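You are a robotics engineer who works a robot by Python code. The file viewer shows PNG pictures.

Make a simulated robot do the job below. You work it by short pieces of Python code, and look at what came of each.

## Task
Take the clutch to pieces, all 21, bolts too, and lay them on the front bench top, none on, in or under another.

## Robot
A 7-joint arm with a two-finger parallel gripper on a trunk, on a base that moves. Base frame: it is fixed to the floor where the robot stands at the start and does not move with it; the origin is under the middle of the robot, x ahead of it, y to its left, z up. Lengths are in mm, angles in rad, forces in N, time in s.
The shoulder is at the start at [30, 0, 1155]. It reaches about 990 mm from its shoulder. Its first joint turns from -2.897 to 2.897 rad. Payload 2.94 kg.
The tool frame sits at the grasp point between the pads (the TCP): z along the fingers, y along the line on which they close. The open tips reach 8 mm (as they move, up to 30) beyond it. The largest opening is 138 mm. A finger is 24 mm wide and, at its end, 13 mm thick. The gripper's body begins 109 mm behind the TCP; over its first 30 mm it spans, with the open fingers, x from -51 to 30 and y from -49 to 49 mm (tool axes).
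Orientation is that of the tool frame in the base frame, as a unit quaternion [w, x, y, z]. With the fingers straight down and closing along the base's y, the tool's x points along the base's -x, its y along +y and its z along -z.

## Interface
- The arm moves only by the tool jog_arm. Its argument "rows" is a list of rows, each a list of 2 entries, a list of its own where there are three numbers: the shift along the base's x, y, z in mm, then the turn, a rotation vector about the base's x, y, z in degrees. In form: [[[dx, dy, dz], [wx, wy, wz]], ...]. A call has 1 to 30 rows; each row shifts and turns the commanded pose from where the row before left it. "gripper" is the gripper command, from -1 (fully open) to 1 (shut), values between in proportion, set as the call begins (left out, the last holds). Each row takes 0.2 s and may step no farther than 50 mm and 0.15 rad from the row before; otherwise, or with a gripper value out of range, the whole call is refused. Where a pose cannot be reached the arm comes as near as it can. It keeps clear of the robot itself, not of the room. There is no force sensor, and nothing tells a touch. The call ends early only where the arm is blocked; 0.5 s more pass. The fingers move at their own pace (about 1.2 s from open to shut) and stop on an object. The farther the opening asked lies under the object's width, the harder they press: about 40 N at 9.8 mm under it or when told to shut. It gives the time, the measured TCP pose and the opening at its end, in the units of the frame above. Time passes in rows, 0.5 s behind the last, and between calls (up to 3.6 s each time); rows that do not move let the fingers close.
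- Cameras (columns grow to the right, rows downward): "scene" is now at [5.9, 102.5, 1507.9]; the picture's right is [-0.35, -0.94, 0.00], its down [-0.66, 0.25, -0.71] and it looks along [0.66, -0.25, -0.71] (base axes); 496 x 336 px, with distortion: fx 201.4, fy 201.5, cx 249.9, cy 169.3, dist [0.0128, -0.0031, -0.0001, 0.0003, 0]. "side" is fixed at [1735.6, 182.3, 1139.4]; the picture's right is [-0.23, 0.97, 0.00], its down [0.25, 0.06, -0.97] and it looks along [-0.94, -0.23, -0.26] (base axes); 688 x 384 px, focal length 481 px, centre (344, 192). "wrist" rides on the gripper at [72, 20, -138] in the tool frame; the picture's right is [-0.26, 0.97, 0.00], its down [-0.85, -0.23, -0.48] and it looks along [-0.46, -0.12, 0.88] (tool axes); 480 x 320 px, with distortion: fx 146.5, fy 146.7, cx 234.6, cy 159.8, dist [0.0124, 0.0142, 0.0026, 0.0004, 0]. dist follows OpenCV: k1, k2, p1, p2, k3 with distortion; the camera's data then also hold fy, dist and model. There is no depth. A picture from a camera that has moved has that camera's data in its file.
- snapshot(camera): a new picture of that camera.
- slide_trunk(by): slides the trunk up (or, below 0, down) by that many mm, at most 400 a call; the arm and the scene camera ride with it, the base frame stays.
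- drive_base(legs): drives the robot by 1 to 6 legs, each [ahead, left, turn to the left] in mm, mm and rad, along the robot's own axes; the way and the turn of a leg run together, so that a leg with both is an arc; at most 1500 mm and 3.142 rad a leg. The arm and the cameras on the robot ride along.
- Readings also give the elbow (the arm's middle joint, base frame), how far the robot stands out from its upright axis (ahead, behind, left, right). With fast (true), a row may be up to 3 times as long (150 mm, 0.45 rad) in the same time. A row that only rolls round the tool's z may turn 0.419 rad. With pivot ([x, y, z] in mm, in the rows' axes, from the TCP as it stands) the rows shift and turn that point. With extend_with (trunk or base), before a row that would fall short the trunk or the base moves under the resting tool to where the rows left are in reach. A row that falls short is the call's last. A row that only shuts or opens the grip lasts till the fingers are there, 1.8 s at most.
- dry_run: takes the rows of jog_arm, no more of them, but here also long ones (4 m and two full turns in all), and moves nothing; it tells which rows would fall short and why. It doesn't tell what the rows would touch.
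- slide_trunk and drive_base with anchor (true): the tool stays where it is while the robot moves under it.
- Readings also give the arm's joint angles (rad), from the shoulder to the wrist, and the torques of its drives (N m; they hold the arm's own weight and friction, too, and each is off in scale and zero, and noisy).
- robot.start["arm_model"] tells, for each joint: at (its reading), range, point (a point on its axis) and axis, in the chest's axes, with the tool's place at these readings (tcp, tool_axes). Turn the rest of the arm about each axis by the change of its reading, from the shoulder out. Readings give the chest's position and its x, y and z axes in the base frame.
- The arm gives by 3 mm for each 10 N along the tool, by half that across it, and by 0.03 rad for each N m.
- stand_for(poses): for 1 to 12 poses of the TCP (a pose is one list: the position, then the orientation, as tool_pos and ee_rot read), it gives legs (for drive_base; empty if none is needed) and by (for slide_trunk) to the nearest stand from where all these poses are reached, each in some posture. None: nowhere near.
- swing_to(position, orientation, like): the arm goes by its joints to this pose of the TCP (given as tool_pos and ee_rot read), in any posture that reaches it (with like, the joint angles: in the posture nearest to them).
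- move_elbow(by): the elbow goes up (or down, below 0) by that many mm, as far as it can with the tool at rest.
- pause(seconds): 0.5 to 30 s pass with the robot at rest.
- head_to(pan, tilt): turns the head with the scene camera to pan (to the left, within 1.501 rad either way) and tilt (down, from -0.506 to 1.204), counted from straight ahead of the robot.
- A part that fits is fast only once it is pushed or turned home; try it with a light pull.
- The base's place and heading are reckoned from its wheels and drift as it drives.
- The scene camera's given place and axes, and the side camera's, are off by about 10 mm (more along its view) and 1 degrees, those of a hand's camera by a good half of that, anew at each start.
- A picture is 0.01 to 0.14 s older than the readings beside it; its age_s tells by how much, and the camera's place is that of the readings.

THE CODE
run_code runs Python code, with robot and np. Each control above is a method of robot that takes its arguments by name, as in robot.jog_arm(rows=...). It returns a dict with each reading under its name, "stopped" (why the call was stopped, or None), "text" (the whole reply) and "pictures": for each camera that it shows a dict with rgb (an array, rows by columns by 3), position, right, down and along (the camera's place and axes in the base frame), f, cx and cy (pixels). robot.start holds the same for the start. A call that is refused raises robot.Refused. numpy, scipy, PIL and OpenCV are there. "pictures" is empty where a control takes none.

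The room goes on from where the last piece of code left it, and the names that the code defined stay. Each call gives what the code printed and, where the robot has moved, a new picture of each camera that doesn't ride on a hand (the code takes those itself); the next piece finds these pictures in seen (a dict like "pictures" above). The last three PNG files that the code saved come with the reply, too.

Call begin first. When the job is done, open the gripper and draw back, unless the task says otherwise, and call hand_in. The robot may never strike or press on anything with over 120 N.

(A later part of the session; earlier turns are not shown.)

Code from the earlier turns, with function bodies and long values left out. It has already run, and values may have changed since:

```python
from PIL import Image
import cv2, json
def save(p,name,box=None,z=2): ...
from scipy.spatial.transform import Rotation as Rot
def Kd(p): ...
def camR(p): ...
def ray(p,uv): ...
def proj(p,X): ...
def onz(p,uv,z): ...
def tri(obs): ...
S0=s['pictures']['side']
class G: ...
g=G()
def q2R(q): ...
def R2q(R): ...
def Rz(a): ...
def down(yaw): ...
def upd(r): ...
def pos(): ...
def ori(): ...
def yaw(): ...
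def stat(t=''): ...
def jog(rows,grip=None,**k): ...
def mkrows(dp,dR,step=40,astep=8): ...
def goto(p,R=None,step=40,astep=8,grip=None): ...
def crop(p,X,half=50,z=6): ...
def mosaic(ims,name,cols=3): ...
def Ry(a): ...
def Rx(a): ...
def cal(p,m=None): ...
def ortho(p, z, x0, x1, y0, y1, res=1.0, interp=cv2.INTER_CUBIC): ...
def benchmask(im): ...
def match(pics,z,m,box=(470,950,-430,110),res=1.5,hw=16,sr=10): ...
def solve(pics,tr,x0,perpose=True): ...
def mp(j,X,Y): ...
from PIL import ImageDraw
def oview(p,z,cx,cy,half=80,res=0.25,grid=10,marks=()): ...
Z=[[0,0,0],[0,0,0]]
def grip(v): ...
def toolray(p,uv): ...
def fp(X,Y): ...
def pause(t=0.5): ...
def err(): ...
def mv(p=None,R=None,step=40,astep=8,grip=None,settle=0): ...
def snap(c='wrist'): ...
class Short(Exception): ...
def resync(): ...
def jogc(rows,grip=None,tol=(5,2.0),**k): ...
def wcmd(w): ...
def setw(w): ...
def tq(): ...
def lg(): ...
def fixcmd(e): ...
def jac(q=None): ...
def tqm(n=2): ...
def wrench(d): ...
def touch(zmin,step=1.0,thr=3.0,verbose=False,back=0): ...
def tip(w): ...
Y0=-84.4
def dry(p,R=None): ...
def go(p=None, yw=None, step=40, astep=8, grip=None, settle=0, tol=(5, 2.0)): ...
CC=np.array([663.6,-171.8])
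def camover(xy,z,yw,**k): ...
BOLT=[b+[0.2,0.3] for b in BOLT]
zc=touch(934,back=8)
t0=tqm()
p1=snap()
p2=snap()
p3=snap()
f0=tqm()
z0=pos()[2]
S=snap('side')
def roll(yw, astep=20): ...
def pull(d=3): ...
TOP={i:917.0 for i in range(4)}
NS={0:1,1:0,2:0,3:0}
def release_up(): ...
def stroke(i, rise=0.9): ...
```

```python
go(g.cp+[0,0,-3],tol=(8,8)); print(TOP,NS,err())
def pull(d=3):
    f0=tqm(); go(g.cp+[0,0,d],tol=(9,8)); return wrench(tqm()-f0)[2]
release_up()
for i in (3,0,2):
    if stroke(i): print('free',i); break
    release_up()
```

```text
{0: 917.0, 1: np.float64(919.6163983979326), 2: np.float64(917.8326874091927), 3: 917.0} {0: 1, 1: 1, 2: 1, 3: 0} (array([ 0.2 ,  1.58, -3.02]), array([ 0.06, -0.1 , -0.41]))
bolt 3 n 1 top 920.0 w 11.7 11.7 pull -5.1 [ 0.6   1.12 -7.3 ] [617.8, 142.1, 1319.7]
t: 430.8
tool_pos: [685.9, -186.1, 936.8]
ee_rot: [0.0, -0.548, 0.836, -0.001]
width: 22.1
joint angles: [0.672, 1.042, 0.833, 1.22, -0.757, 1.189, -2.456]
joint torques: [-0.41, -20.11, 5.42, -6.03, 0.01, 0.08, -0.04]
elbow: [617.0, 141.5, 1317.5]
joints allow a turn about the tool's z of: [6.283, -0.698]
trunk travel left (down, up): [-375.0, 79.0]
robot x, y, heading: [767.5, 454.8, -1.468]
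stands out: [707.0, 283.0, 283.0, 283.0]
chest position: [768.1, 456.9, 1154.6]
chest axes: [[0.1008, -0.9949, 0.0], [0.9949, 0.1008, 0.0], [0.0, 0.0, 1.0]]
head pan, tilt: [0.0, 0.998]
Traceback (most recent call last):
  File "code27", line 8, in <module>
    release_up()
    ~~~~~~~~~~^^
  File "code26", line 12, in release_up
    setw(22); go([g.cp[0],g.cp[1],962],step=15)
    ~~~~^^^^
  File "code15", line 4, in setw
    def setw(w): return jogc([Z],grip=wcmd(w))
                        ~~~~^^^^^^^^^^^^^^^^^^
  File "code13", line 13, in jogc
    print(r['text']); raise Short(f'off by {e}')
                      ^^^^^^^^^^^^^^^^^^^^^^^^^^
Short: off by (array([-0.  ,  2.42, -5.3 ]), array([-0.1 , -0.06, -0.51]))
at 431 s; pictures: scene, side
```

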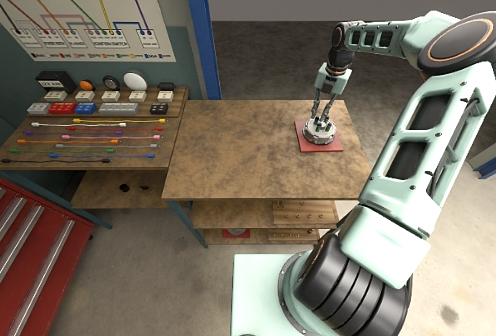

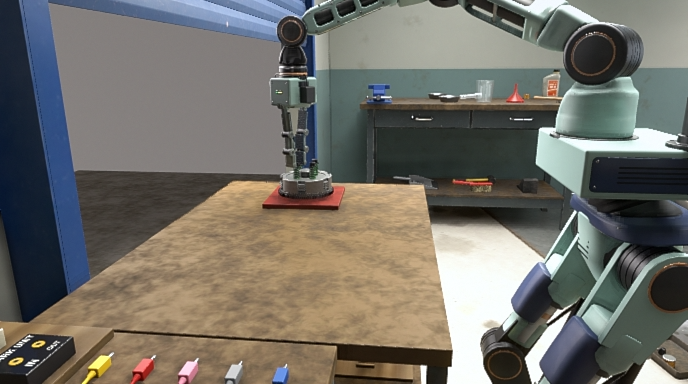

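```python
go([g.cp[0],g.cp[1],975],step=15,tol=(9,3),settle=0.5); print(err())
for yw in [7,-53,-113,-173,-233,-173,-113,-53,7,67]:
    go(None,yw,tol=(9,3),settle=0.5); print(yw,err(),g.last['chest position'],g.last['elbow'])
for yw in [-83,-233,-83,67,-83]:
    dy=yw-g.yw; n=int(np.ceil(abs(dy)/20)); g.yw=yw; jogc([[[0,0,0],[0,0,dy/n]]]*n,tol=(12,4)); pause(); print('roll',yw,err(),g.last['chest position'],g.last['elbow'])
```

```text
(array([-0.9 ,  1.52, -4.9 ]), array([ 0.06, -0.1 , -0.57]))
7 (array([ 0.1 ,  1.42, -2.8 ]), array([-0.22, -0.13, -0.69])) [768.3, 456.2, 1154.7] [645.0, 147.0, 1347.4]
-53 (array([-1.3 ,  1.82, -3.9 ]), array([-0.31,  0.15, -0.49])) [768.3, 456.2, 1154.7] [674.4, 144.5, 1359.5]
-113 (array([ 0.8 ,  1.32, -5.3 ]), array([-0.06,  0.1 , -0.51])) [768.5, 454.4, 1155.1] [701.6, 141.4, 1365.9]
-173 (array([-0.  ,  1.82, -3.9 ]), array([-0.  , -0.  , -0.58])) [768.5, 454.4, 1155.1] [730.1, 139.7, 1373.1]
-233 (array([ 0.2 ,  1.92, -3.8 ]), array([-0.1 , -0.21, -0.49])) [768.5, 454.4, 1155.1] [759.4, 134.2, 1370.5]
-173 (array([-0.3 ,  1.92, -3.7 ]), array([-0.01,  0.11, -0.58])) [768.5, 454.4, 1155.2] [729.1, 135.6, 1368.5]
-113 (array([-0.2 ,  2.32, -3.9 ]), array([-0.13,  0.19, -0.67])) [767.8, 455.4, 1153.8] [698.6, 143.1, 1367.8]
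-53 (array([ 0.4 ,  1.22, -4.  ]), array([ 0.15,  0.05, -0.75])) [767.8, 455.4, 1153.8] [672.9, 141.6, 1356.6]
7 (array([-0.6 ,  2.12, -3.5 ]), array([-0.11, -0.01, -0.35])) [767.8, 455.4, 1153.6] [644.5, 147.9, 1346.4]
67 (array([-0.5 ,  2.32, -3.8 ]), array([-0.1 , -0.06, -0.41])) [767.8, 455.4, 1153.7] [619.2, 148.0, 1330.5]
roll -83 (array([-0.7 ,  2.22, -4.5 ]), array([-0.08, -0.09, -0.68])) [768.2, 456.1, 1156.7] [687.7, 144.3, 1364.8]
roll -233 (array([-0.  ,  3.02, -4.4 ]), array([ 0.1 , -0.31, -0.34])) [768.1, 455.6, 1153.7] [757.1, 130.1, 1365.6]
roll -83 (array([-0.7 ,  2.32, -3.4 ]), array([-0.09,  0.08, -0.51])) [769.4, 456.0, 1154.8] [685.2, 142.7, 1362.0]
roll 67 (array([-0.5 ,  2.32, -3.7 ]), array([-0.06,  0.1 , -0.67])) [769.4, 456.0, 1154.8] [623.7, 147.1, 1331.4]
roll -83 (array([-0.5 ,  1.72, -5.3 ]), array([-0.24, -0.1 , -0.35])) [769.4, 456.0, 1154.5] [686.8, 144.5, 1361.9]
at 470 s; pictures: scene, side
```

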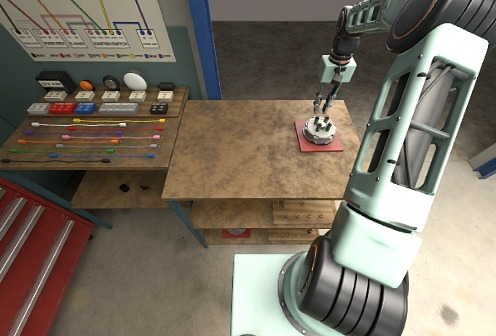

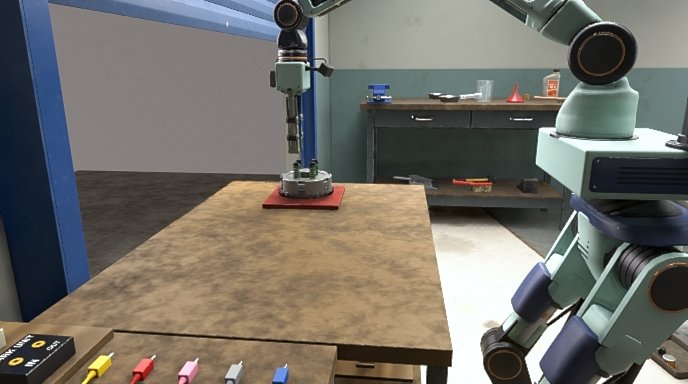

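```python
def sync(n=4,verbose=False):
    E=[]; c=g.cp.copy(); y=g.yw
    for k in range(n):
        sgn=(1 if k%2==0 else 0)
        go(c+[0,0,4*sgn],y+2*sgn,tol=(14,5),settle=0.5); e=err(); E.append(np.r_[e[0],e[1]])
    e=np.mean(E,0); fixcmd(e); go(c,y)
    if verbose: print('sync',e)
    return e
sync(6,True)
def release_up():
    jogc([Z],grip=wcmd(22),tol=(9,4)); go([g.cp[0],g.cp[1],962],step=15,tol=(9,4))
def stroke(i,rise=0.9):
    roll(-233); go([*BOLT[i],g.cp[2]],tol=(9,4)); sync(4,True); setw(0)
    go([*BOLT[i],TOP[i]+tip(0)+4],step=10); zc=touch(TOP[i]+tip(0)-8,back=4); TOP[i]=zc-tip(0); e0=err()[0]
    setw(22); go([*BOLT[i],TOP[i]-6.5+tip(12)],step=5); setw(0); w0=g.last['width']
    assert 10<w0<14.5,w0
    go(g.cp+[0,0,rise],67,astep=8,tol=(6,8)); NS[i]+=1
    f=pull(); print('bolt',i,'n',NS[i],'top %.1f'%TOP[i],e0,'w',w0,g.last['width'],'pull %.1f'%f,err()[0])
    if f<-2.5: go(g.cp+[0,0,-3],tol=(8,8)); return False
    return True
def roll(yw,astep=20):
    dy=yw-g.yw; n=int(np.ceil(abs(dy)/astep))
    if n==0: return
    g.yw=yw; return jogc([[[0,0,0],[0,0,dy/n]]]*n,tol=(9,4))
TOP={i:917.0 for i in range(4)}
for i in (0,2,1,3):
    if stroke(i): print('free',i); break
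    release_up()
```

```text
sync [ 0.36  1.47 -3.05 -0.17 -0.03 -0.49]
sync [-1.37  0.72 -0.62 -0.05 -0.3  -0.02]
bolt 0 n 2 top 917.7 [0.58 0.5  0.95] w 12.0 12.0 pull -4.8 [ 1.48 -1.   -3.52]
sync [-0.2   0.58 -1.5   0.05  0.23 -0.18]
bolt 2 n 2 top 917.6 [ 1.12 -0.9  -0.45] w 12.2 12.2 pull -2.3 [ 2.22 -2.   -2.93]
free 2
at 539 s; pictures: scene, side
```

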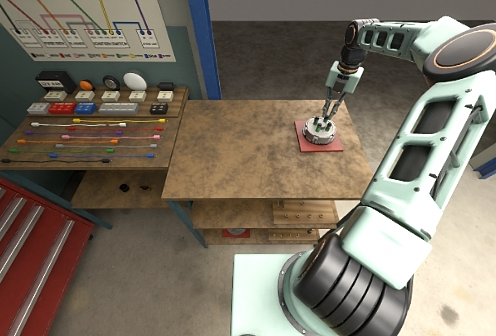

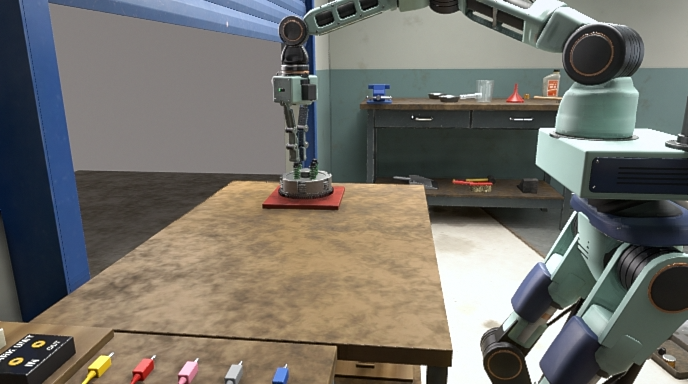

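```python
print(pos(),err()); f0=tqm(3)
for k in range(3):
    go(g.cp+[0,0,1.5],tol=(10,8)); print(wrench(tqm()-f0),pos(),err()[0],g.last['width'])
```

```text
[ 649.  -195.6  940.3] (array([ 2.22, -2.  , -2.93]), array([-0.22,  0.13, -0.26]))
[ 1.5   2.84 -4.69 -0.06  0.02  0.01] [ 649.  -195.7  940.4] [ 2.22 -2.1  -4.33] 12.2
[ 1.79  3.73 -7.36  0.24 -0.08  0.  ] [ 647.9 -194.6  942.4] [ 1.12 -1.   -3.83] 12.2
[ 1.91  4.1  -7.68  0.23 -0.01  0.02] [ 647.3 -194.9  943.8] [ 0.52 -1.3  -3.93] 12.2
at 545 s; pictures: scene, side
```

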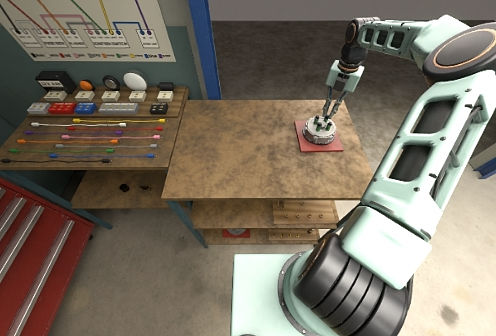

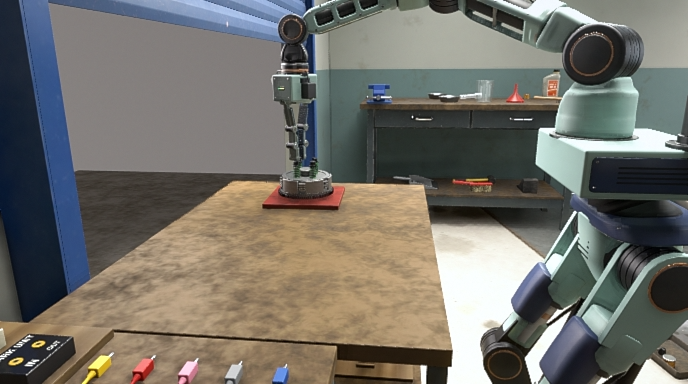

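```python
go(g.cp+[0,0,-7.5],step=2,tol=(10,8)); print(wrench(tqm()-f0),err())
release_up()
def free_test():
    f0=tqm(3); tot=0
    for d in (2.5,2,2):
        go(g.cp+[0,0,d],tol=(10,8)); tot+=d; f=wrench(tqm(2)-f0)[2]; print('  pull %.1f: %.1f N'%(tot,f),err()[0])
        if f<-2.2:
            go(g.cp+[0,0,-tot],step=3,tol=(10,8)); return False
    return True
def stroke(i,rise=0.6,y0=-233):
    roll(y0); go([*BOLT[i],g.cp[2]],tol=(9,4)); sync(4); setw(0)
    go([*BOLT[i],TOP[i]+tip(0)+5],step=10); zc=touch(TOP[i]+tip(0)-8,back=4); TOP[i]=zc-tip(0); e0=err()[0]
    setw(22); go([*BOLT[i],TOP[i]-6.8+tip(12)],step=5); setw(0); w0=g.last['width']
    assert 10<w0<14.5,w0
    go(g.cp+[0,0,rise],67,astep=8,tol=(6,8)); NS[i]+=1
    print('bolt',i,'n',NS[i],'top %.1f'%TOP[i],e0,'w',w0,g.last['width'],err()[0])
    return free_test()
camover(CC+[0,8],955,Y0,tol=(9,4)); sync(); camover(CC+[0,8],880,Y0,step=20,settle=0.5); p=snap(); print(err())
oview(cal(p),916,*CC,half=40,res=0.1,grid=5,marks=BOLT).save('o.png')
go(g.cp+[0,0,82])
```

```text
[ 0.87 -0.58  2.46  0.35 -0.15 -0.01] (array([ 0.12,  0.2 , -0.13]), array([-0.16,  0.03, -0.26]))
t: 559.2
tool_pos: [651.5, -230.0, 910.7]
ee_rot: [0.004, 0.673, 0.739, -0.007]
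width: 22.4
joint angles: [0.45, 1.122, 0.401, 0.906, -0.391, 1.168, -0.105]
joint torques: [-0.78, 8.86, -2.89, 4.17, -0.16, -2.87, 0.03]
elbow: [668.4, 102.8, 1283.2]
joints allow a turn about the tool's z of: [3.491, -3.142]
trunk travel left (down, up): [-375.0, 79.0]
robot x, y, heading: [767.5, 455.0, -1.468]
stands out: [719.0, 283.0, 283.0, 283.0]
chest position: [768.3, 460.8, 1155.1]
chest axes: [[0.1008, -0.9949, 0.007], [0.9949, 0.1008, -0.0019], [0.0012, 0.0072, 1.0]]
head pan, tilt: [0.0, 0.998]
Traceback (most recent call last):
  File "code31", line 19, in <module>
    camover(CC+[0,8],955,Y0,tol=(9,4)); sync(); camover(CC+[0,8],880,Y0,step=20,settle=0.5); p=snap(); print(err())
                                                ~~~~~~~^^^^^^^^^^^^^^^^^^^^^^^^^^^^^^^^^^^^
  File "code23", line 5, in camover
    off=down(yw).apply([64.2,18.1,0]); return go([xy[0]-off[0],xy[1]-off[1],z],yw,**k)
                                              ~~^^^^^^^^^^^^^^^^^^^^^^^^^^^^^^^^^^^^^^
  File "code22", line 14, in go
    for i in range(0,n,30): r=jogc(rows[i:i+30],grip,tol=tol)
                              ~~~~^^^^^^^^^^^^^^^^^^^^^^^^^^^
  File "code13", line 13, in jogc
    print(r['text']); raise Short(f'off by {e}')
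                      ^^^^^^^^^^^^^^^^^^^^^^^^^^
Short: off by (array([-0.35, -0.54, 30.7 ]), array([-0.9 ,  0.2 , -0.25]))
at 559 s; pictures: scene, side
```

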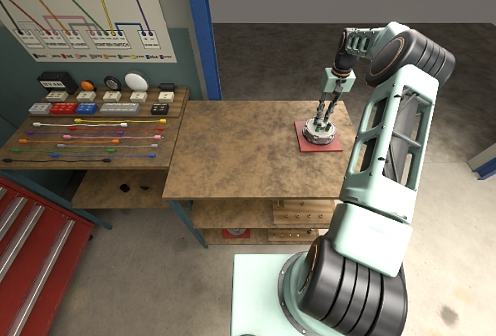

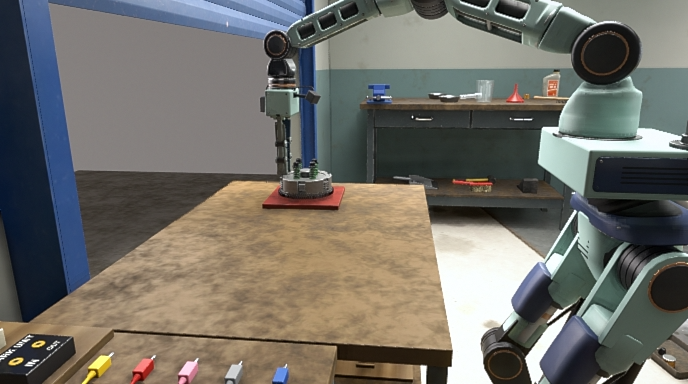

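```python
go(g.cp+[0,0,82],step=20,tol=(15,5)); grip(-1); sync(4,True)
def lookdown(xy,z,yw=None):
    yw=Y0 if yw is None else yw
    camover(xy,max(g.cp[2],955),yw,tol=(9,4)); setw(138); assert g.last['width']>135
    camover(xy,z,yw,step=12,settle=0.5); p=snap(); go([g.cp[0],g.cp[1],962]); return p
p=lookdown(CC+[0,8],885)
oview(cal(p),916,*CC,half=50,res=0.1,grid=5,marks=BOLT).save('o.png')
```

```text
sync [ 0.02 -0.39 -0.42  0.06  0.02 -0.01]
at 570 s; pictures: scene, side, o.png
```

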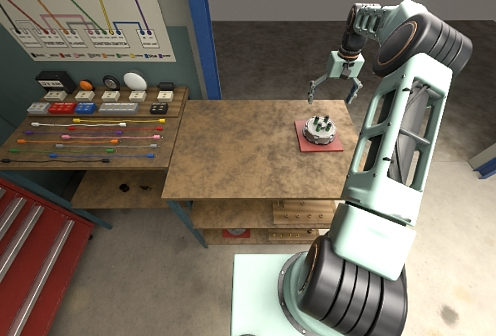

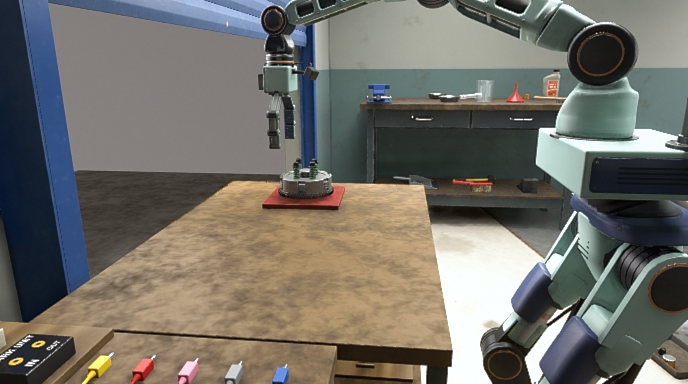

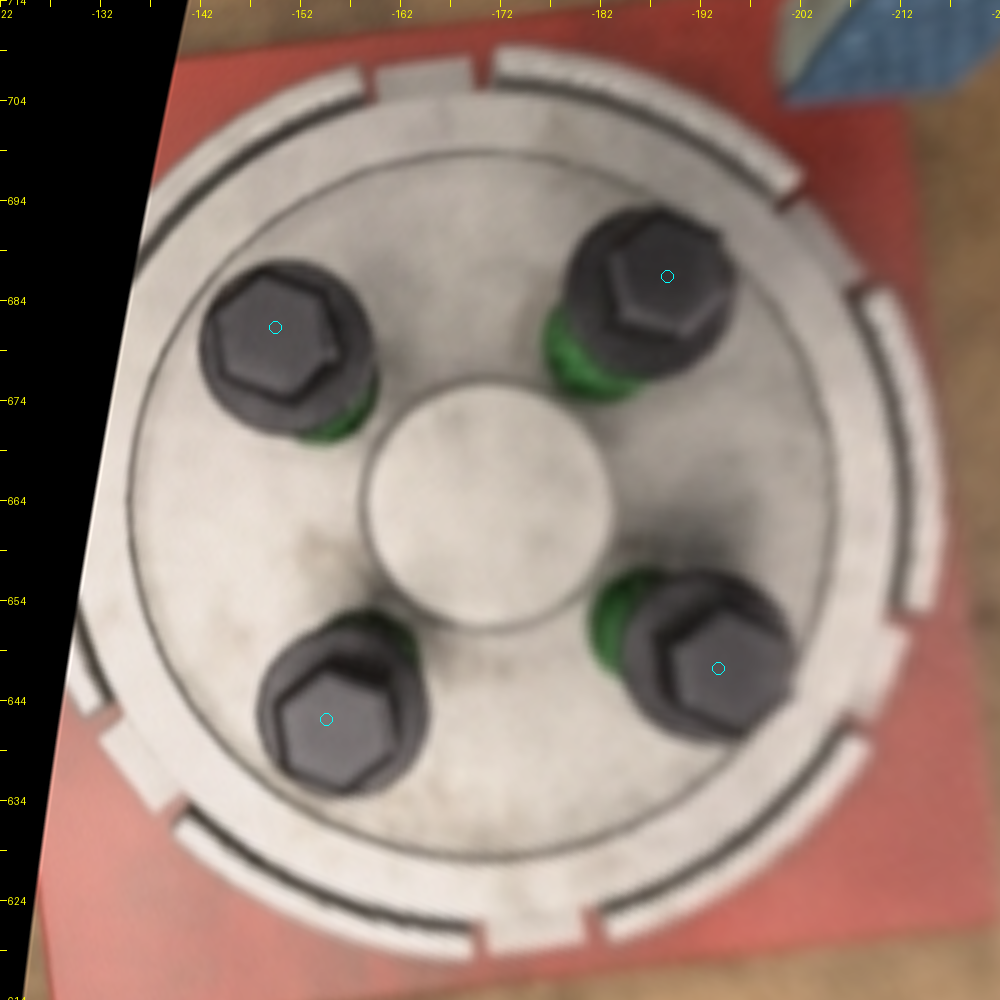

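```python
BOLT=[b+[-0.3,-0.4] for b in BOLT]
setw(22)
for i in (1,3,0,2,1,3):
    if stroke(i): print('free',i); break
    release_up()
```

```text
bolt 1 n 2 top 917.9 [-0.5  -0.02 -0.42] w 11.8 11.8 [-0.1   0.68  1.  ]
  pull 2.5: -4.6 N [ 0.    0.58 -1.4 ]
bolt 3 n 2 top 916.7 [1.   0.62 1.53] w 12.2 12.2 [-0.3  -0.18  0.75]
  pull 2.5: -4.7 N [-0.4  -0.08 -1.75]
bolt 0 n 3 top 919.6 [ 0.28  0.5  -0.86] w 11.9 11.9 [-0.12 -0.9  -0.94]
  pull 2.5: -6.7 N [-0.12 -0.8  -3.34]
bolt 2 n 3 top 919.2 [-1.38  0.8   1.39] w 12.5 12.1 [ 0.32  0.9  -0.99]
  pull 2.5: -7.1 N [ 0.12  1.   -3.39]
bolt 1 n 3 top 917.9 [0.   1.78 1.44] w 12.2 12.2 [-0.1   0.88  1.56]
  pull 2.5: -7.5 N [ 0.7   0.48 -1.94]
bolt 3 n 3 top 919.3 [-0.5   1.02 -0.47] w 12.0 12.0 [-0.8   1.32 -0.35]
  pull 2.5: -4.8 N [-0.4   1.02 -3.05]
at 773 s; pictures: scene, side
```

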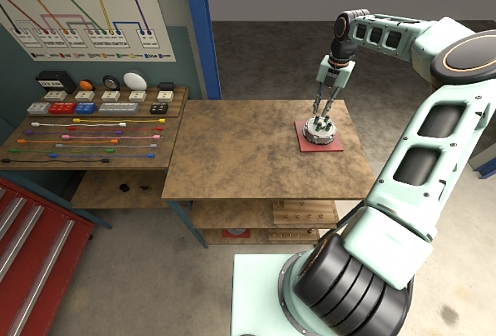

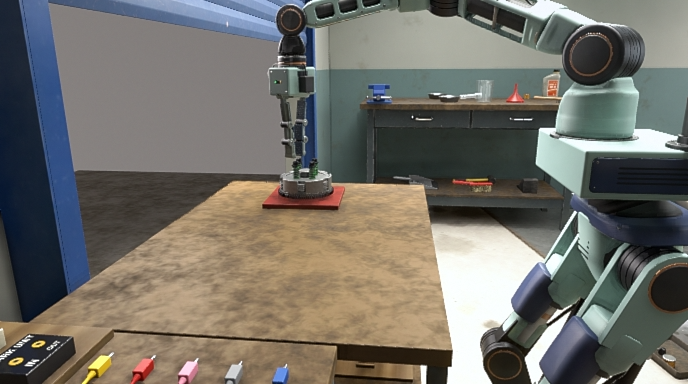

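```python
for i in (0,2,1,3,0,2,1,3):
    if stroke(i): print('free',i); break
    release_up()
```

```text
bolt 0 n 4 top 920.2 [-0.02 -0.5  -1.33] w 12.2 12.2 [ 0.58 -1.3  -1.41]
  pull 2.5: -6.7 N [ 0.88 -0.9  -2.81]
bolt 2 n 4 top 919.0 [-1.18 -1.9  -0.55] w 12.2 12.2 [ 0.42 -0.2   0.07]
  pull 2.5: -4.9 N [ 0.42 -0.2  -2.33]
bolt 1 n 4 top 919.7 [ 0.6  -0.02 -1.13] w 12.1 12.1 [ 1.    0.38 -0.71]
  pull 2.5: -4.9 N [ 0.8  -0.52 -3.11]
bolt 3 n 4 top 919.2 [-0.1  -1.18 -0.33] w 12.0 12.0 [ 0.9   1.12 -0.51]
  pull 2.5: -4.2 N [ 0.4  -0.28 -2.11]
bolt 0 n 5 top 919.3 [ 0.68 -0.2  -0.22] w 12.0 12.0 [-0.22  0.2   3.  ]
  pull 2.5: -4.1 N [-0.52 -0.2   0.8 ]
bolt 2 n 5 top 918.8 [1.12 2.4  1.29] w 12.3 11.9 [1.42 0.6  1.82]
  pull 2.5: -4.5 N [ 1.92  2.1  -0.78]
bolt 1 n 5 top 919.5 [-0.8  -0.62  0.71] w 12.0 12.0 [-0.5  -0.62  0.23]
  pull 2.5: -6.1 N [-1.1  -1.32 -2.17]
bolt 3 n 5 top 921.1 [-0.1  -1.28 -1.59] w 11.6 11.6 [-1.5  -1.38 -0.96]
  pull 2.5: -6.5 N [-1.8  -1.38 -2.96]
at 1049 s; pictures: scene, side
```

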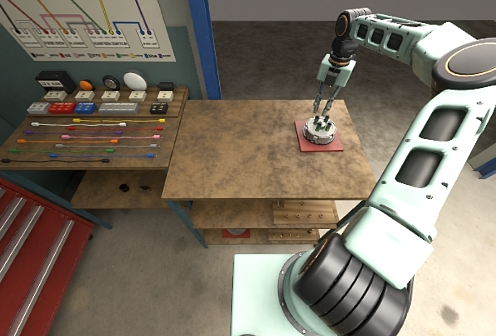

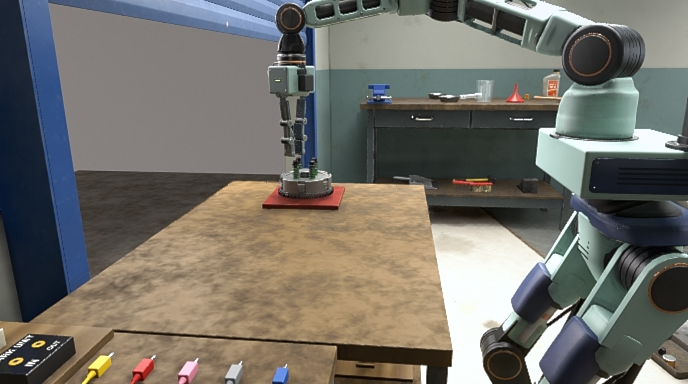

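```python
go([760,-60,980],Y0,tol=(9,4)); setw(138); sync()
# camera low, looking along -y at the clutch; the fingers pass beside and over it
Rv=Rx(-35)*down(-90)
print(dry([664,-60,925],Rv))
mv([664,-40,960],Rv,step=25); mv([664,-65,925],Rv,step=15,settle=0.5); p=snap()
mv([664,-40,980],Rv); mv([664,-40,980],down(Y0))
q=cal(p)
def vview(p,c,dirn,half=70,z0=820,z1=940,res=0.15):
    # rectify on an upright plane through c, dirn = picture's right
    ss=np.arange(-half,half,res); zs=np.arange(z1,z0,-res); Zs,Ss=np.meshgrid(zs,ss,indexing='ij')
    P=np.stack([c[0]+Ss*dirn[0],c[1]+Ss*dirn[1],Zs],-1).reshape(-1,3)
    K,d=Kd(p); Xc=(P-p['position'])@camR(p); zc=np.maximum(Xc[:,2],1e-3); a=Xc[:,0]/zc; b=Xc[:,1]/zc; r2=a*a+b*b; f=1+d[0]*r2+d[1]*r2*r2
    u=K[0,0]*(a*f+2*d[2]*a*b+d[3]*(r2+2*a*a))+K[0,2]; v=K[1,1]*(b*f+d[2]*(r2+2*b*b)+2*d[3]*a*b)+K[1,2]
    im=Image.fromarray(cv2.remap(p['rgb'],u.reshape(Zs.shape).astype(np.float32),v.reshape(Zs.shape).astype(np.float32),cv2.INTER_CUBIC)); dr=ImageDraw.Draw(im)
    for z in np.arange(np.ceil(z0/5)*5,z1,5):
        t=(z1-z)/res; dr.line([(0,t),(8,t)],fill='yellow'); dr.text((10,t-5),str(int(z)),fill='yellow'); dr.line([(im.width-8,t),(im.width,t)],fill='yellow')
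    return im
vview(q,BOLT[0],[-1,0],half=80).save('o.png'); print(q['position'])
S=snap('side')
mosaic([Image.fromarray(x_['rgb']).crop((270,140,350,215)).resize((720,675),Image.BICUBIC) for x_ in (S0,S)],'m.png')
```

```text
every row is in reach
[685.43  62.43 997.16]
at 1065 s; pictures: scene, side, o.png, m.png
```

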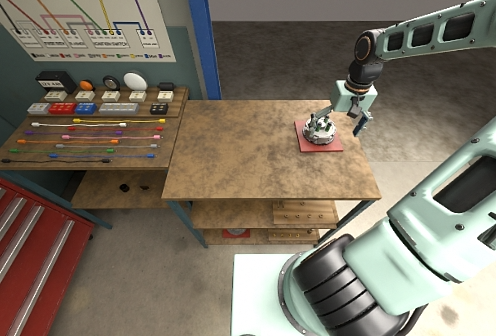

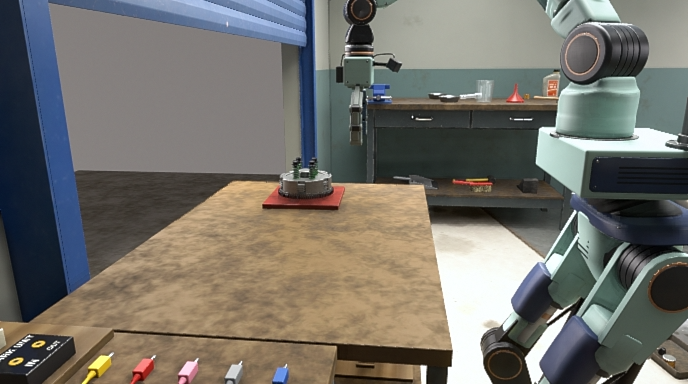

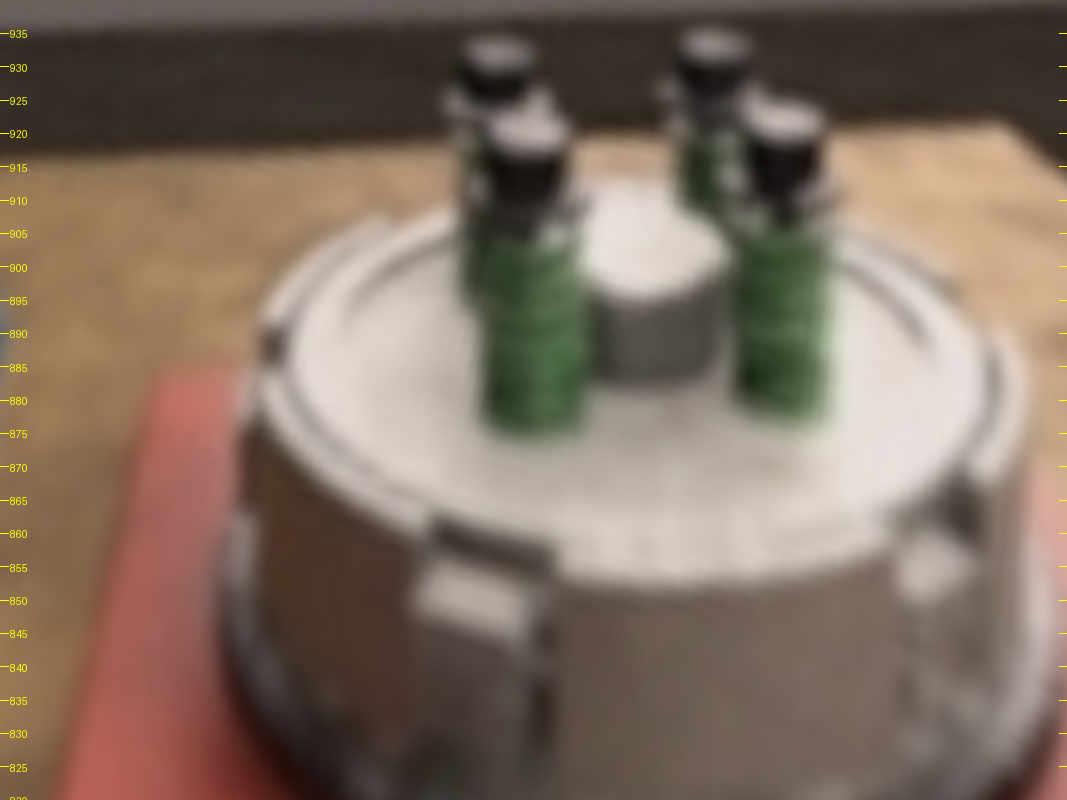

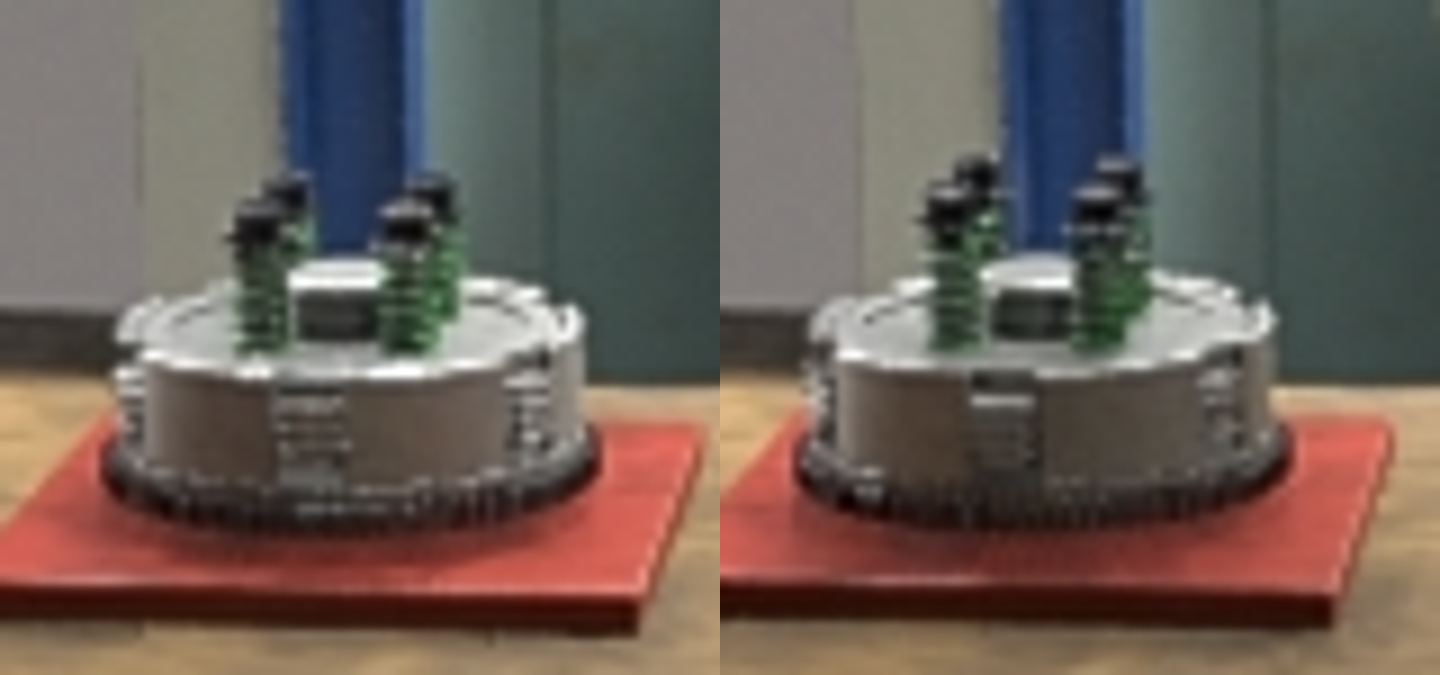

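```python
go([*BOLT[0],970],Y0,grip=wcmd(22)); upd(robot.move_elbow(by=100)); print(g.last['joint angles'],err())
def release_up():
    jogc([Z],grip=wcmd(22),tol=(9,4)); go([g.cp[0],g.cp[1],970],step=15,tol=(9,4))
TOP={i:920.5 for i in range(4)}
for i in (0,2,1,3,0,2,1,3):
    if stroke(i,rise=0.8): print('free',i); break
    release_up()
```

```text
[0.272, 0.738, 0.031, 1.388, -0.026, 1.018, -0.237] (array([ 1.48, -0.1 ,  0.8 ]), array([0.15, 0.17, 0.4 ]))
bolt 0 n 6 top 920.6 [0.98 1.   1.11] w 12.2 12.2 [-0.22  0.2   0.13]
  pull 2.5: -4.6 N [-0.32 -0.   -2.07]
bolt 2 n 6 top 920.3 [-0.58 -0.8   0.49] w 12.0 12.0 [ 0.12 -1.1  -0.69]
  pull 2.5: -4.8 N [ 0.22 -1.1  -3.09]
bolt 1 n 6 top 921.4 [-0.6   0.48  0.4 ] w 12.0 12.0 [-0.9   0.58 -0.98]
  pull 2.5: -6.8 N [-0.7   0.58 -3.28]
bolt 3 n 6 top 922.4 [-0.2  -0.78 -0.79] w 11.9 11.9 [1.1  0.02 0.13]
  pull 2.5: -6.9 N [ 1.1   0.02 -2.27]
bolt 0 n 7 top 921.5 [0.58 2.5  0.12] w 11.9 11.9 [ 1.18  1.   -1.26]
  pull 2.5: 0.5 N [ 0.88  0.7  -0.96]
  pull 4.5: 0.4 N [ 0.38  0.2  -0.56]
  pull 6.5: 0.3 N [ 0.38  0.3  -0.96]
free 0
at 1238 s; pictures: scene, side
```

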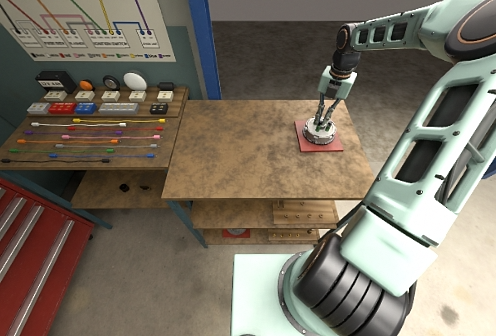

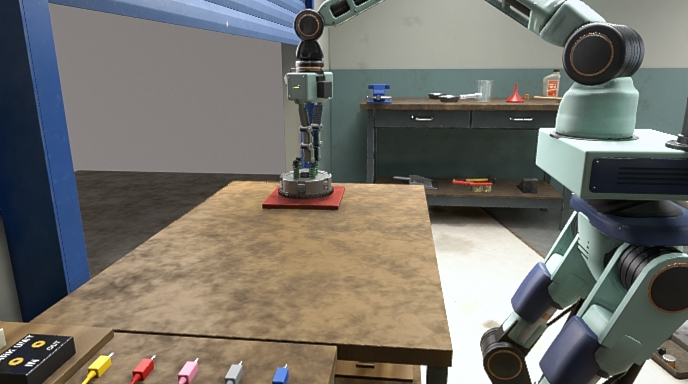

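```python
def lift(d,step=5,fmax=4,f0=None,sub=2.5):
    f0=tqm(2) if f0 is None else f0; n=int(np.ceil(d/step)); out=[]
    for k in range(n):
        go(g.cp+[0,0,d/n],step=sub,tol=(10,5),settle=0.5); f=wrench(tq()-f0); out.append(round(f[2],1))
        if f[2]<-fmax: print('lift force',out,f); raise Short('heavy')
    print('lift',out)
lift(45)
S=snap('side'); p=snap()
mosaic([Image.fromarray(S['rgb']).crop((270,110,350,200)).resize((640,720),Image.BICUBIC),Image.fromarray(p['rgb']).crop((195,100,275,190)).resize((640,720),Image.BICUBIC)],'m.png')
```

```text
lift [np.float64(0.1), np.float64(0.1), np.float64(0.5), np.float64(0.6), np.float64(0.8), np.float64(0.4), np.float64(0.3), np.float64(0.3), np.float64(0.3)]
at 1250 s; pictures: scene, side, m.png
```

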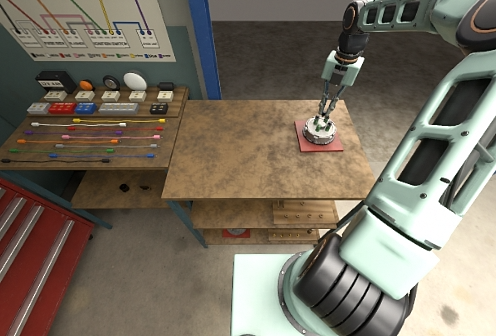

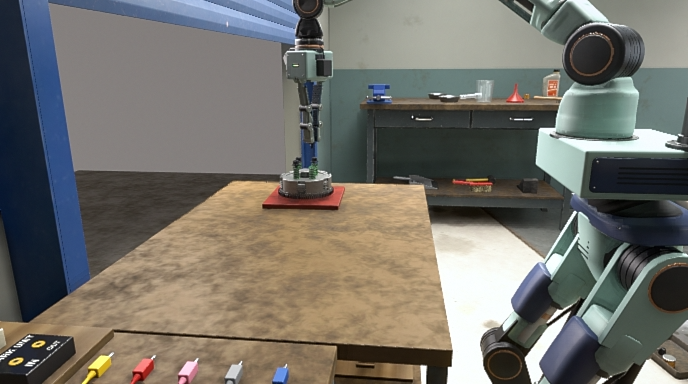

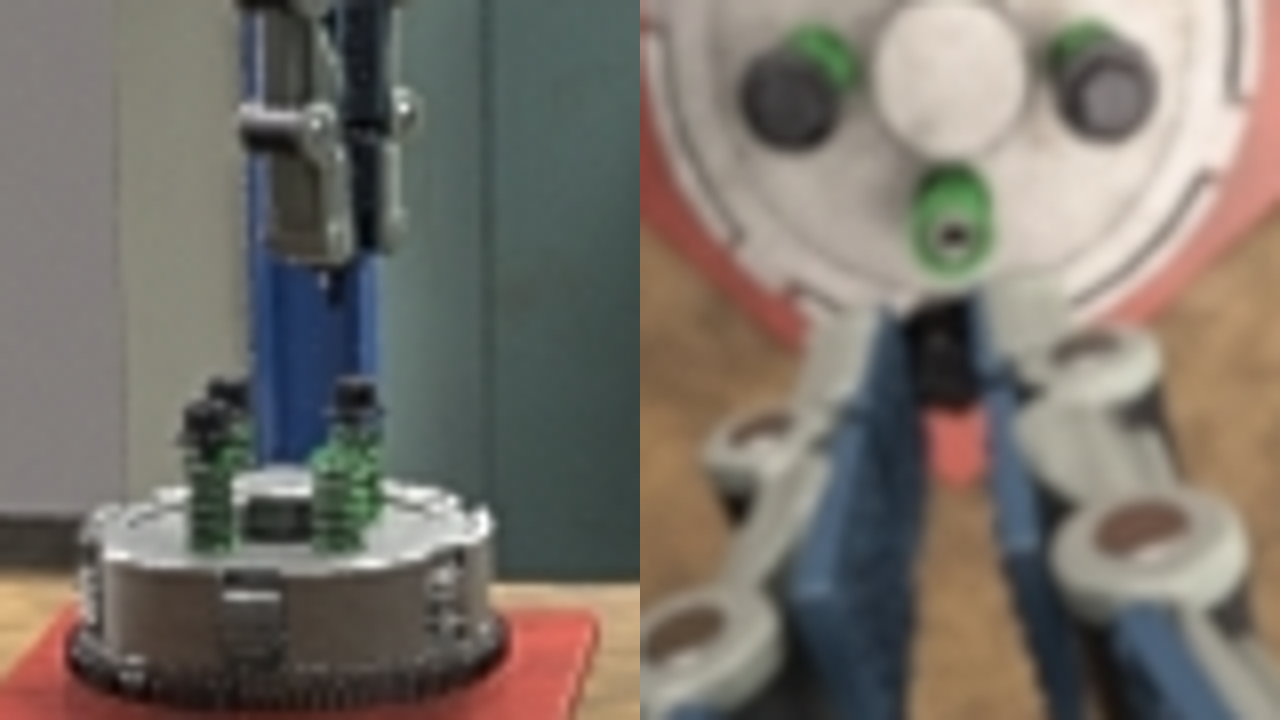

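```python
U=np.array([np.cos(np.radians(5.6)),np.sin(np.radians(5.6)),0]); V=np.array([U[1],-U[0],0]); O=np.array([460,100,0.])
def Bp(u,v,z): return O+U*u+V*v+[0,0,z]
def uv(P): d=np.r_[P[0],P[1],0]-O; return np.array([d@U,d@V])
def place_bolt(u,v=455,tilt=42):
    go([g.cp[0],g.cp[1],1000],None,step=20,tol=(9,4)); go(Bp(u,290,1000),Y0,tol=(9,4)); sync(2)
    Rt=Rot.from_rotvec(np.cross([0,0,-1],V)*np.radians(tilt))*down(Y0); zt=Rt.apply([0,0,1])
    P=Bp(u,v,832.6)-28*zt
    t=dry(P+[0,0,60],Rt); assert 'every row' in t,t
    mv(P+[0,0,60],Rt,step=25); mv(P+[0,0,9],step=10)
    zc=touch(P[2]-7,thr=2.0); print('contact',None if zc is None else zc-P[2]); assert zc is not None
    mv([P[0],P[1],zc+0.3]); a=snap(); setw(18); setw(36); pause(1); 
    mv(g.cp+[0,0,60],step=10,settle=0.5); b=snap()
    mv(Bp(u,300,1000),down(Y0)); g.yw=Y0
    return a,b
a,b=place_bolt(360)
mosaic([Image.fromarray(x_['rgb']).resize((720,480),Image.BICUBIC) for x_ in (a,b)],'m.png')
```

```text
contact 1.314576167416135
at 1279 s; pictures: scene, side, m.png
```

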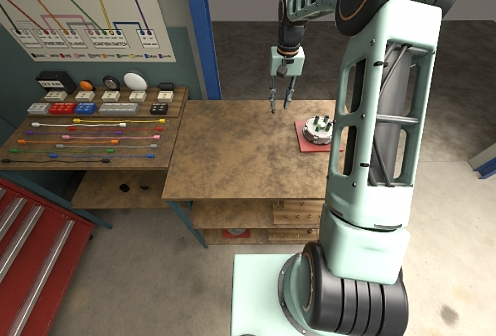

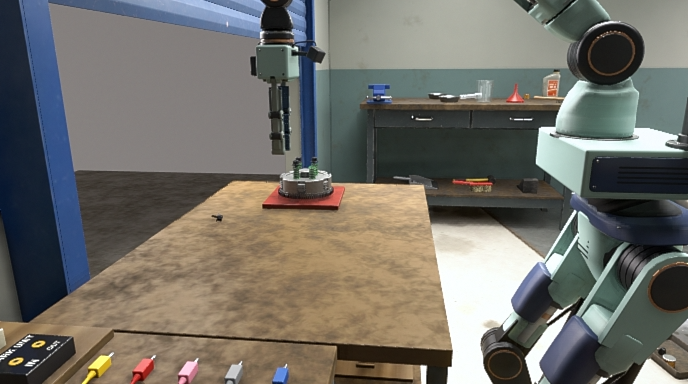

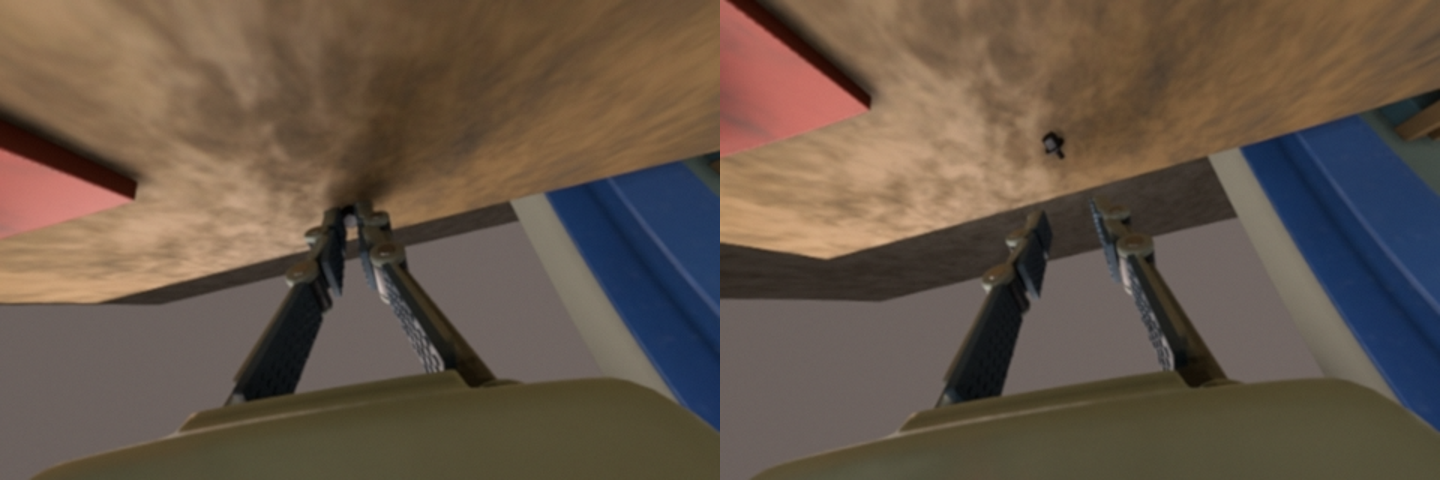

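```python
res=[]
for i,u in ((2,425),(1,490),(3,555)):
    go([*BOLT[i],985],Y0,grip=wcmd(22),tol=(9,4)); go([*BOLT[i],970],tol=(9,4))
    for k in range(3):
        if stroke(i,rise=0.8): break
        release_up()
    else: raise Short('not free')
    lift(25); assert g.last['width']>10
    res.append(place_bolt(u)[1])
mosaic([Image.fromarray(x_['rgb']) for x_ in res],'m.png')
```

```text
bolt 2 n 7 top 921.9 [-0.88 -1.4   0.24] w 12.1 12.1 [ 0.62 -0.1  -1.44]
  pull 2.5: -0.1 N [-0.78 -0.4  -0.64]
  pull 4.5: -0.1 N [-1.08 -0.3  -1.24]
  pull 6.5: -0.4 N [-0.58  0.   -0.74]
lift [np.float64(0.1), np.float64(0.3), np.float64(-0.4), np.float64(0.6), np.float64(0.6)]
contact -0.16216639508456865
bolt 1 n 7 top 922.3 [-1.4   0.08 -0.57] w 12.0 12.0 [ 0.5   0.78 -1.14]
  pull 2.5: 0.2 N [-0.3   0.58 -1.04]
  pull 4.5: 0.0 N [ 0.    0.08 -1.94]
  pull 6.5: 0.4 N [ 0.3   1.08 -1.44]
lift [np.float64(0.4), np.float64(0.1), np.float64(0.1), np.float64(0.2), np.float64(0.4)]
contact 1.1219210693175228
bolt 3 n 7 top 922.2 [-0.    1.42 -0.9 ] w 12.3 12.3 [ 0.7   0.72 -1.28]
  pull 2.5: 0.2 N [ 0.4   1.32 -1.08]
  pull 4.5: 0.4 N [-0.8   0.32 -1.48]
  pull 6.5: 0.2 N [ 0.7   0.62 -1.78]
lift [np.float64(0.2), np.float64(0.7), np.float64(0.6), np.float64(0.3), np.float64(0.8)]
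contact 1.3290955010022572
at 1494 s; pictures: scene, side, m.png
```

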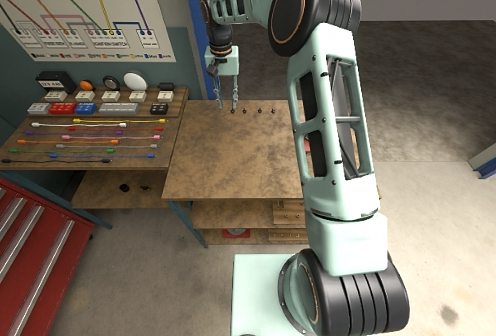

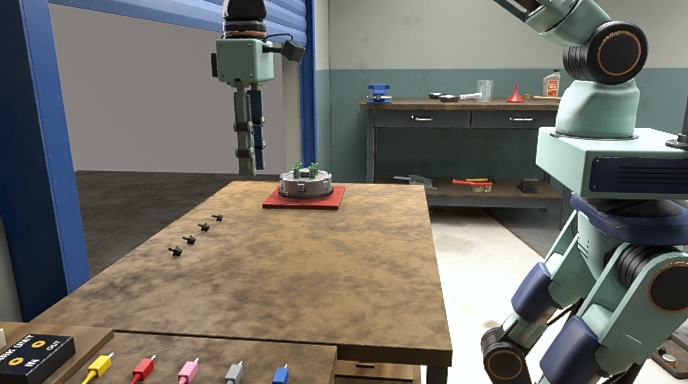

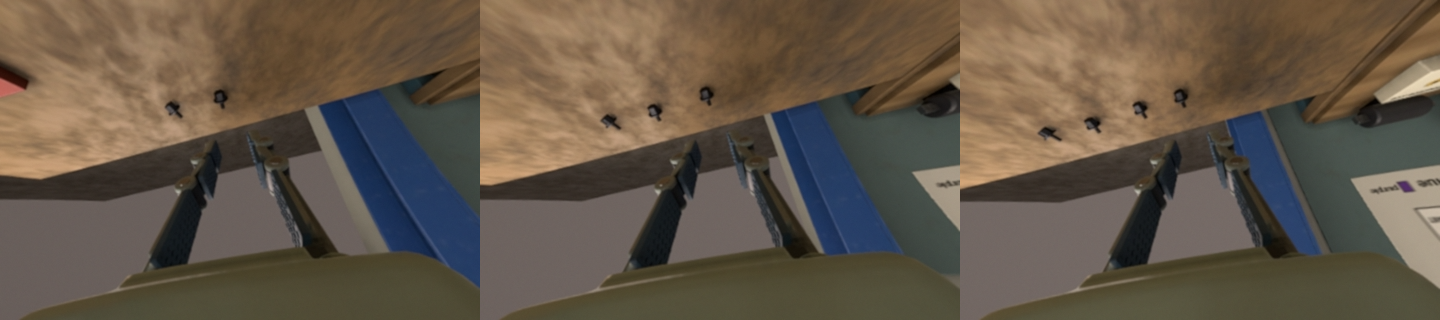

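```python
go([*CC,985],Y0,grip=-1,tol=(9,4)); sync()
go([*CC,945],Y0,settle=0.5); pa=snap()
go([*CC,945],Y0-90,settle=0.5); pb=snap()
go([*CC,962],Y0)
p=lookdown(CC+[0,8],885)
mosaic([oview(cal(x_),908,*CC,half=50,res=0.18,grid=5,marks=BOLT) for x_ in (p,pa,pb)],'m.png')
```

```text
at 1513 s; pictures: scene, side, m.png
```

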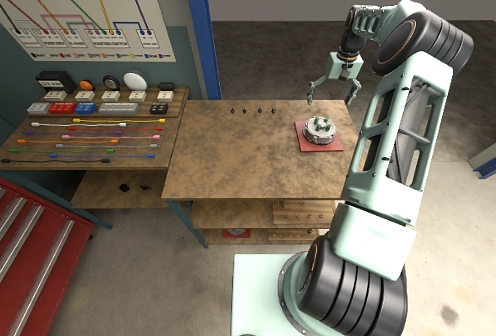

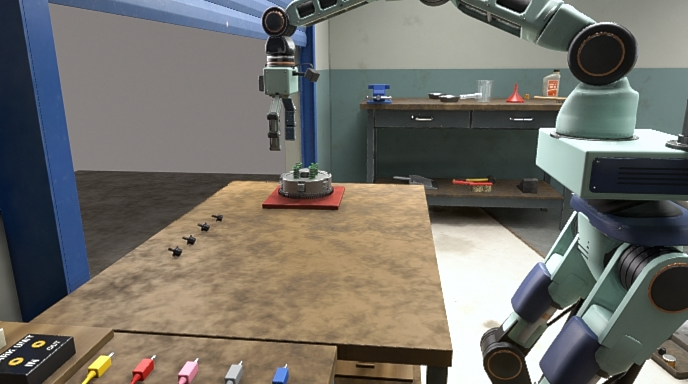

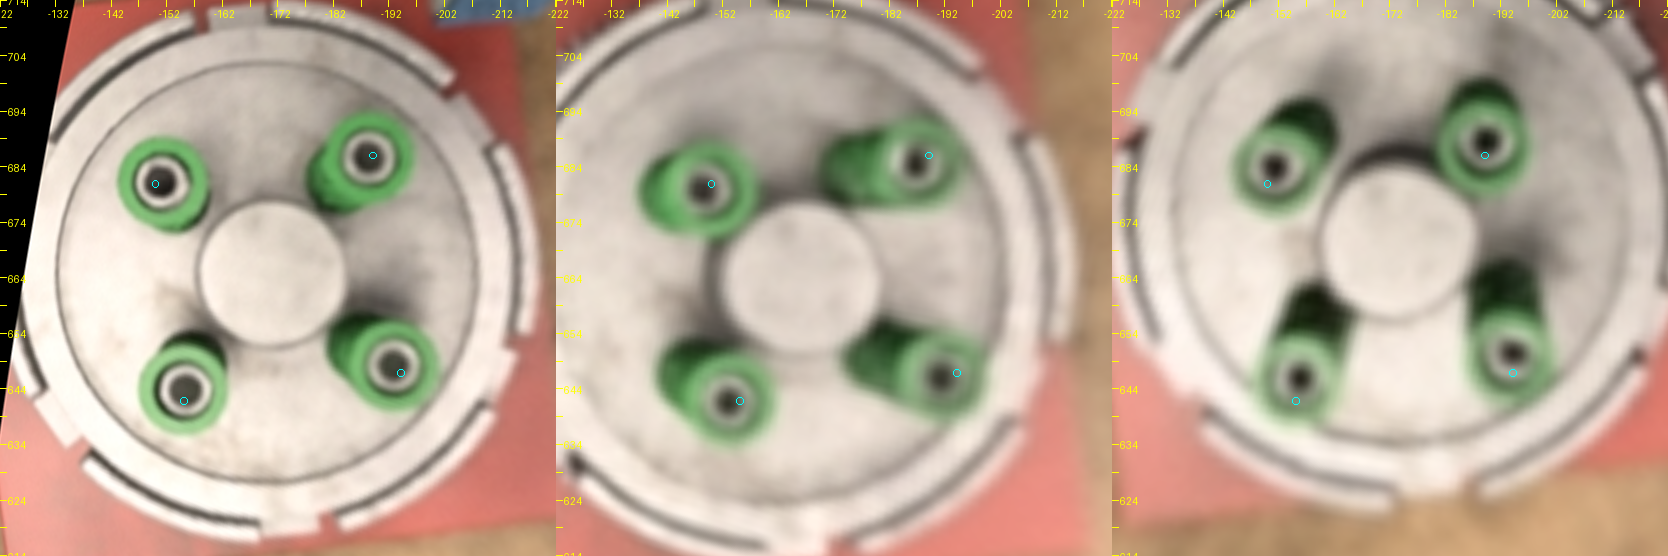

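```python
def take_spring(i,u,v=166):
    yw=[-127.6,-37.6,-127.6,-37.6][i]
    go([*BOLT[i],975],yw,grip=wcmd(28),tol=(9,4)); sync(4); assert 26<g.last['width']<30
    go([*BOLT[i],942],step=15); zc=touch(895.5+tip(28),step=3,thr=3); assert zc is None,zc
    setw(11); w=g.last['width']; print('spring',i,'w',w,g.cp); assert 13<w<19
    z0=g.cp[2]; lift(35,fmax=4); go([g.cp[0],g.cp[1],975]); a=snap()
    go(Bp(u,v,975),Y0,tol=(9,4)); go(Bp(u,v,z0-59+9),step=15,tol=(9,4))
    zc=touch(z0-59-8,thr=2); print('contact',None if zc is None else zc-z0); assert zc is not None
    go([g.cp[0],g.cp[1],zc+0.2]); setw(20); setw(32); go(g.cp+[0,0,30],step=8); go([g.cp[0],g.cp[1],975],settle=0.5); b=snap()
    return a,b
a,b=take_spring(1,60)
mosaic([Image.fromarray(x_['rgb']).resize((720,480),Image.BICUBIC) for x_ in (a,b)],'m.png')
```

```text
spring 1 w 16.9 [ 641.4  -154.88  927.  ]
lift [np.float64(0.4), np.float64(0.4), np.float64(0.2), np.float64(0.3), np.float64(0.5), np.float64(0.6), np.float64(1.0)]
contact -57.635332076094755
at 1555 s; pictures: scene, side, m.png
```

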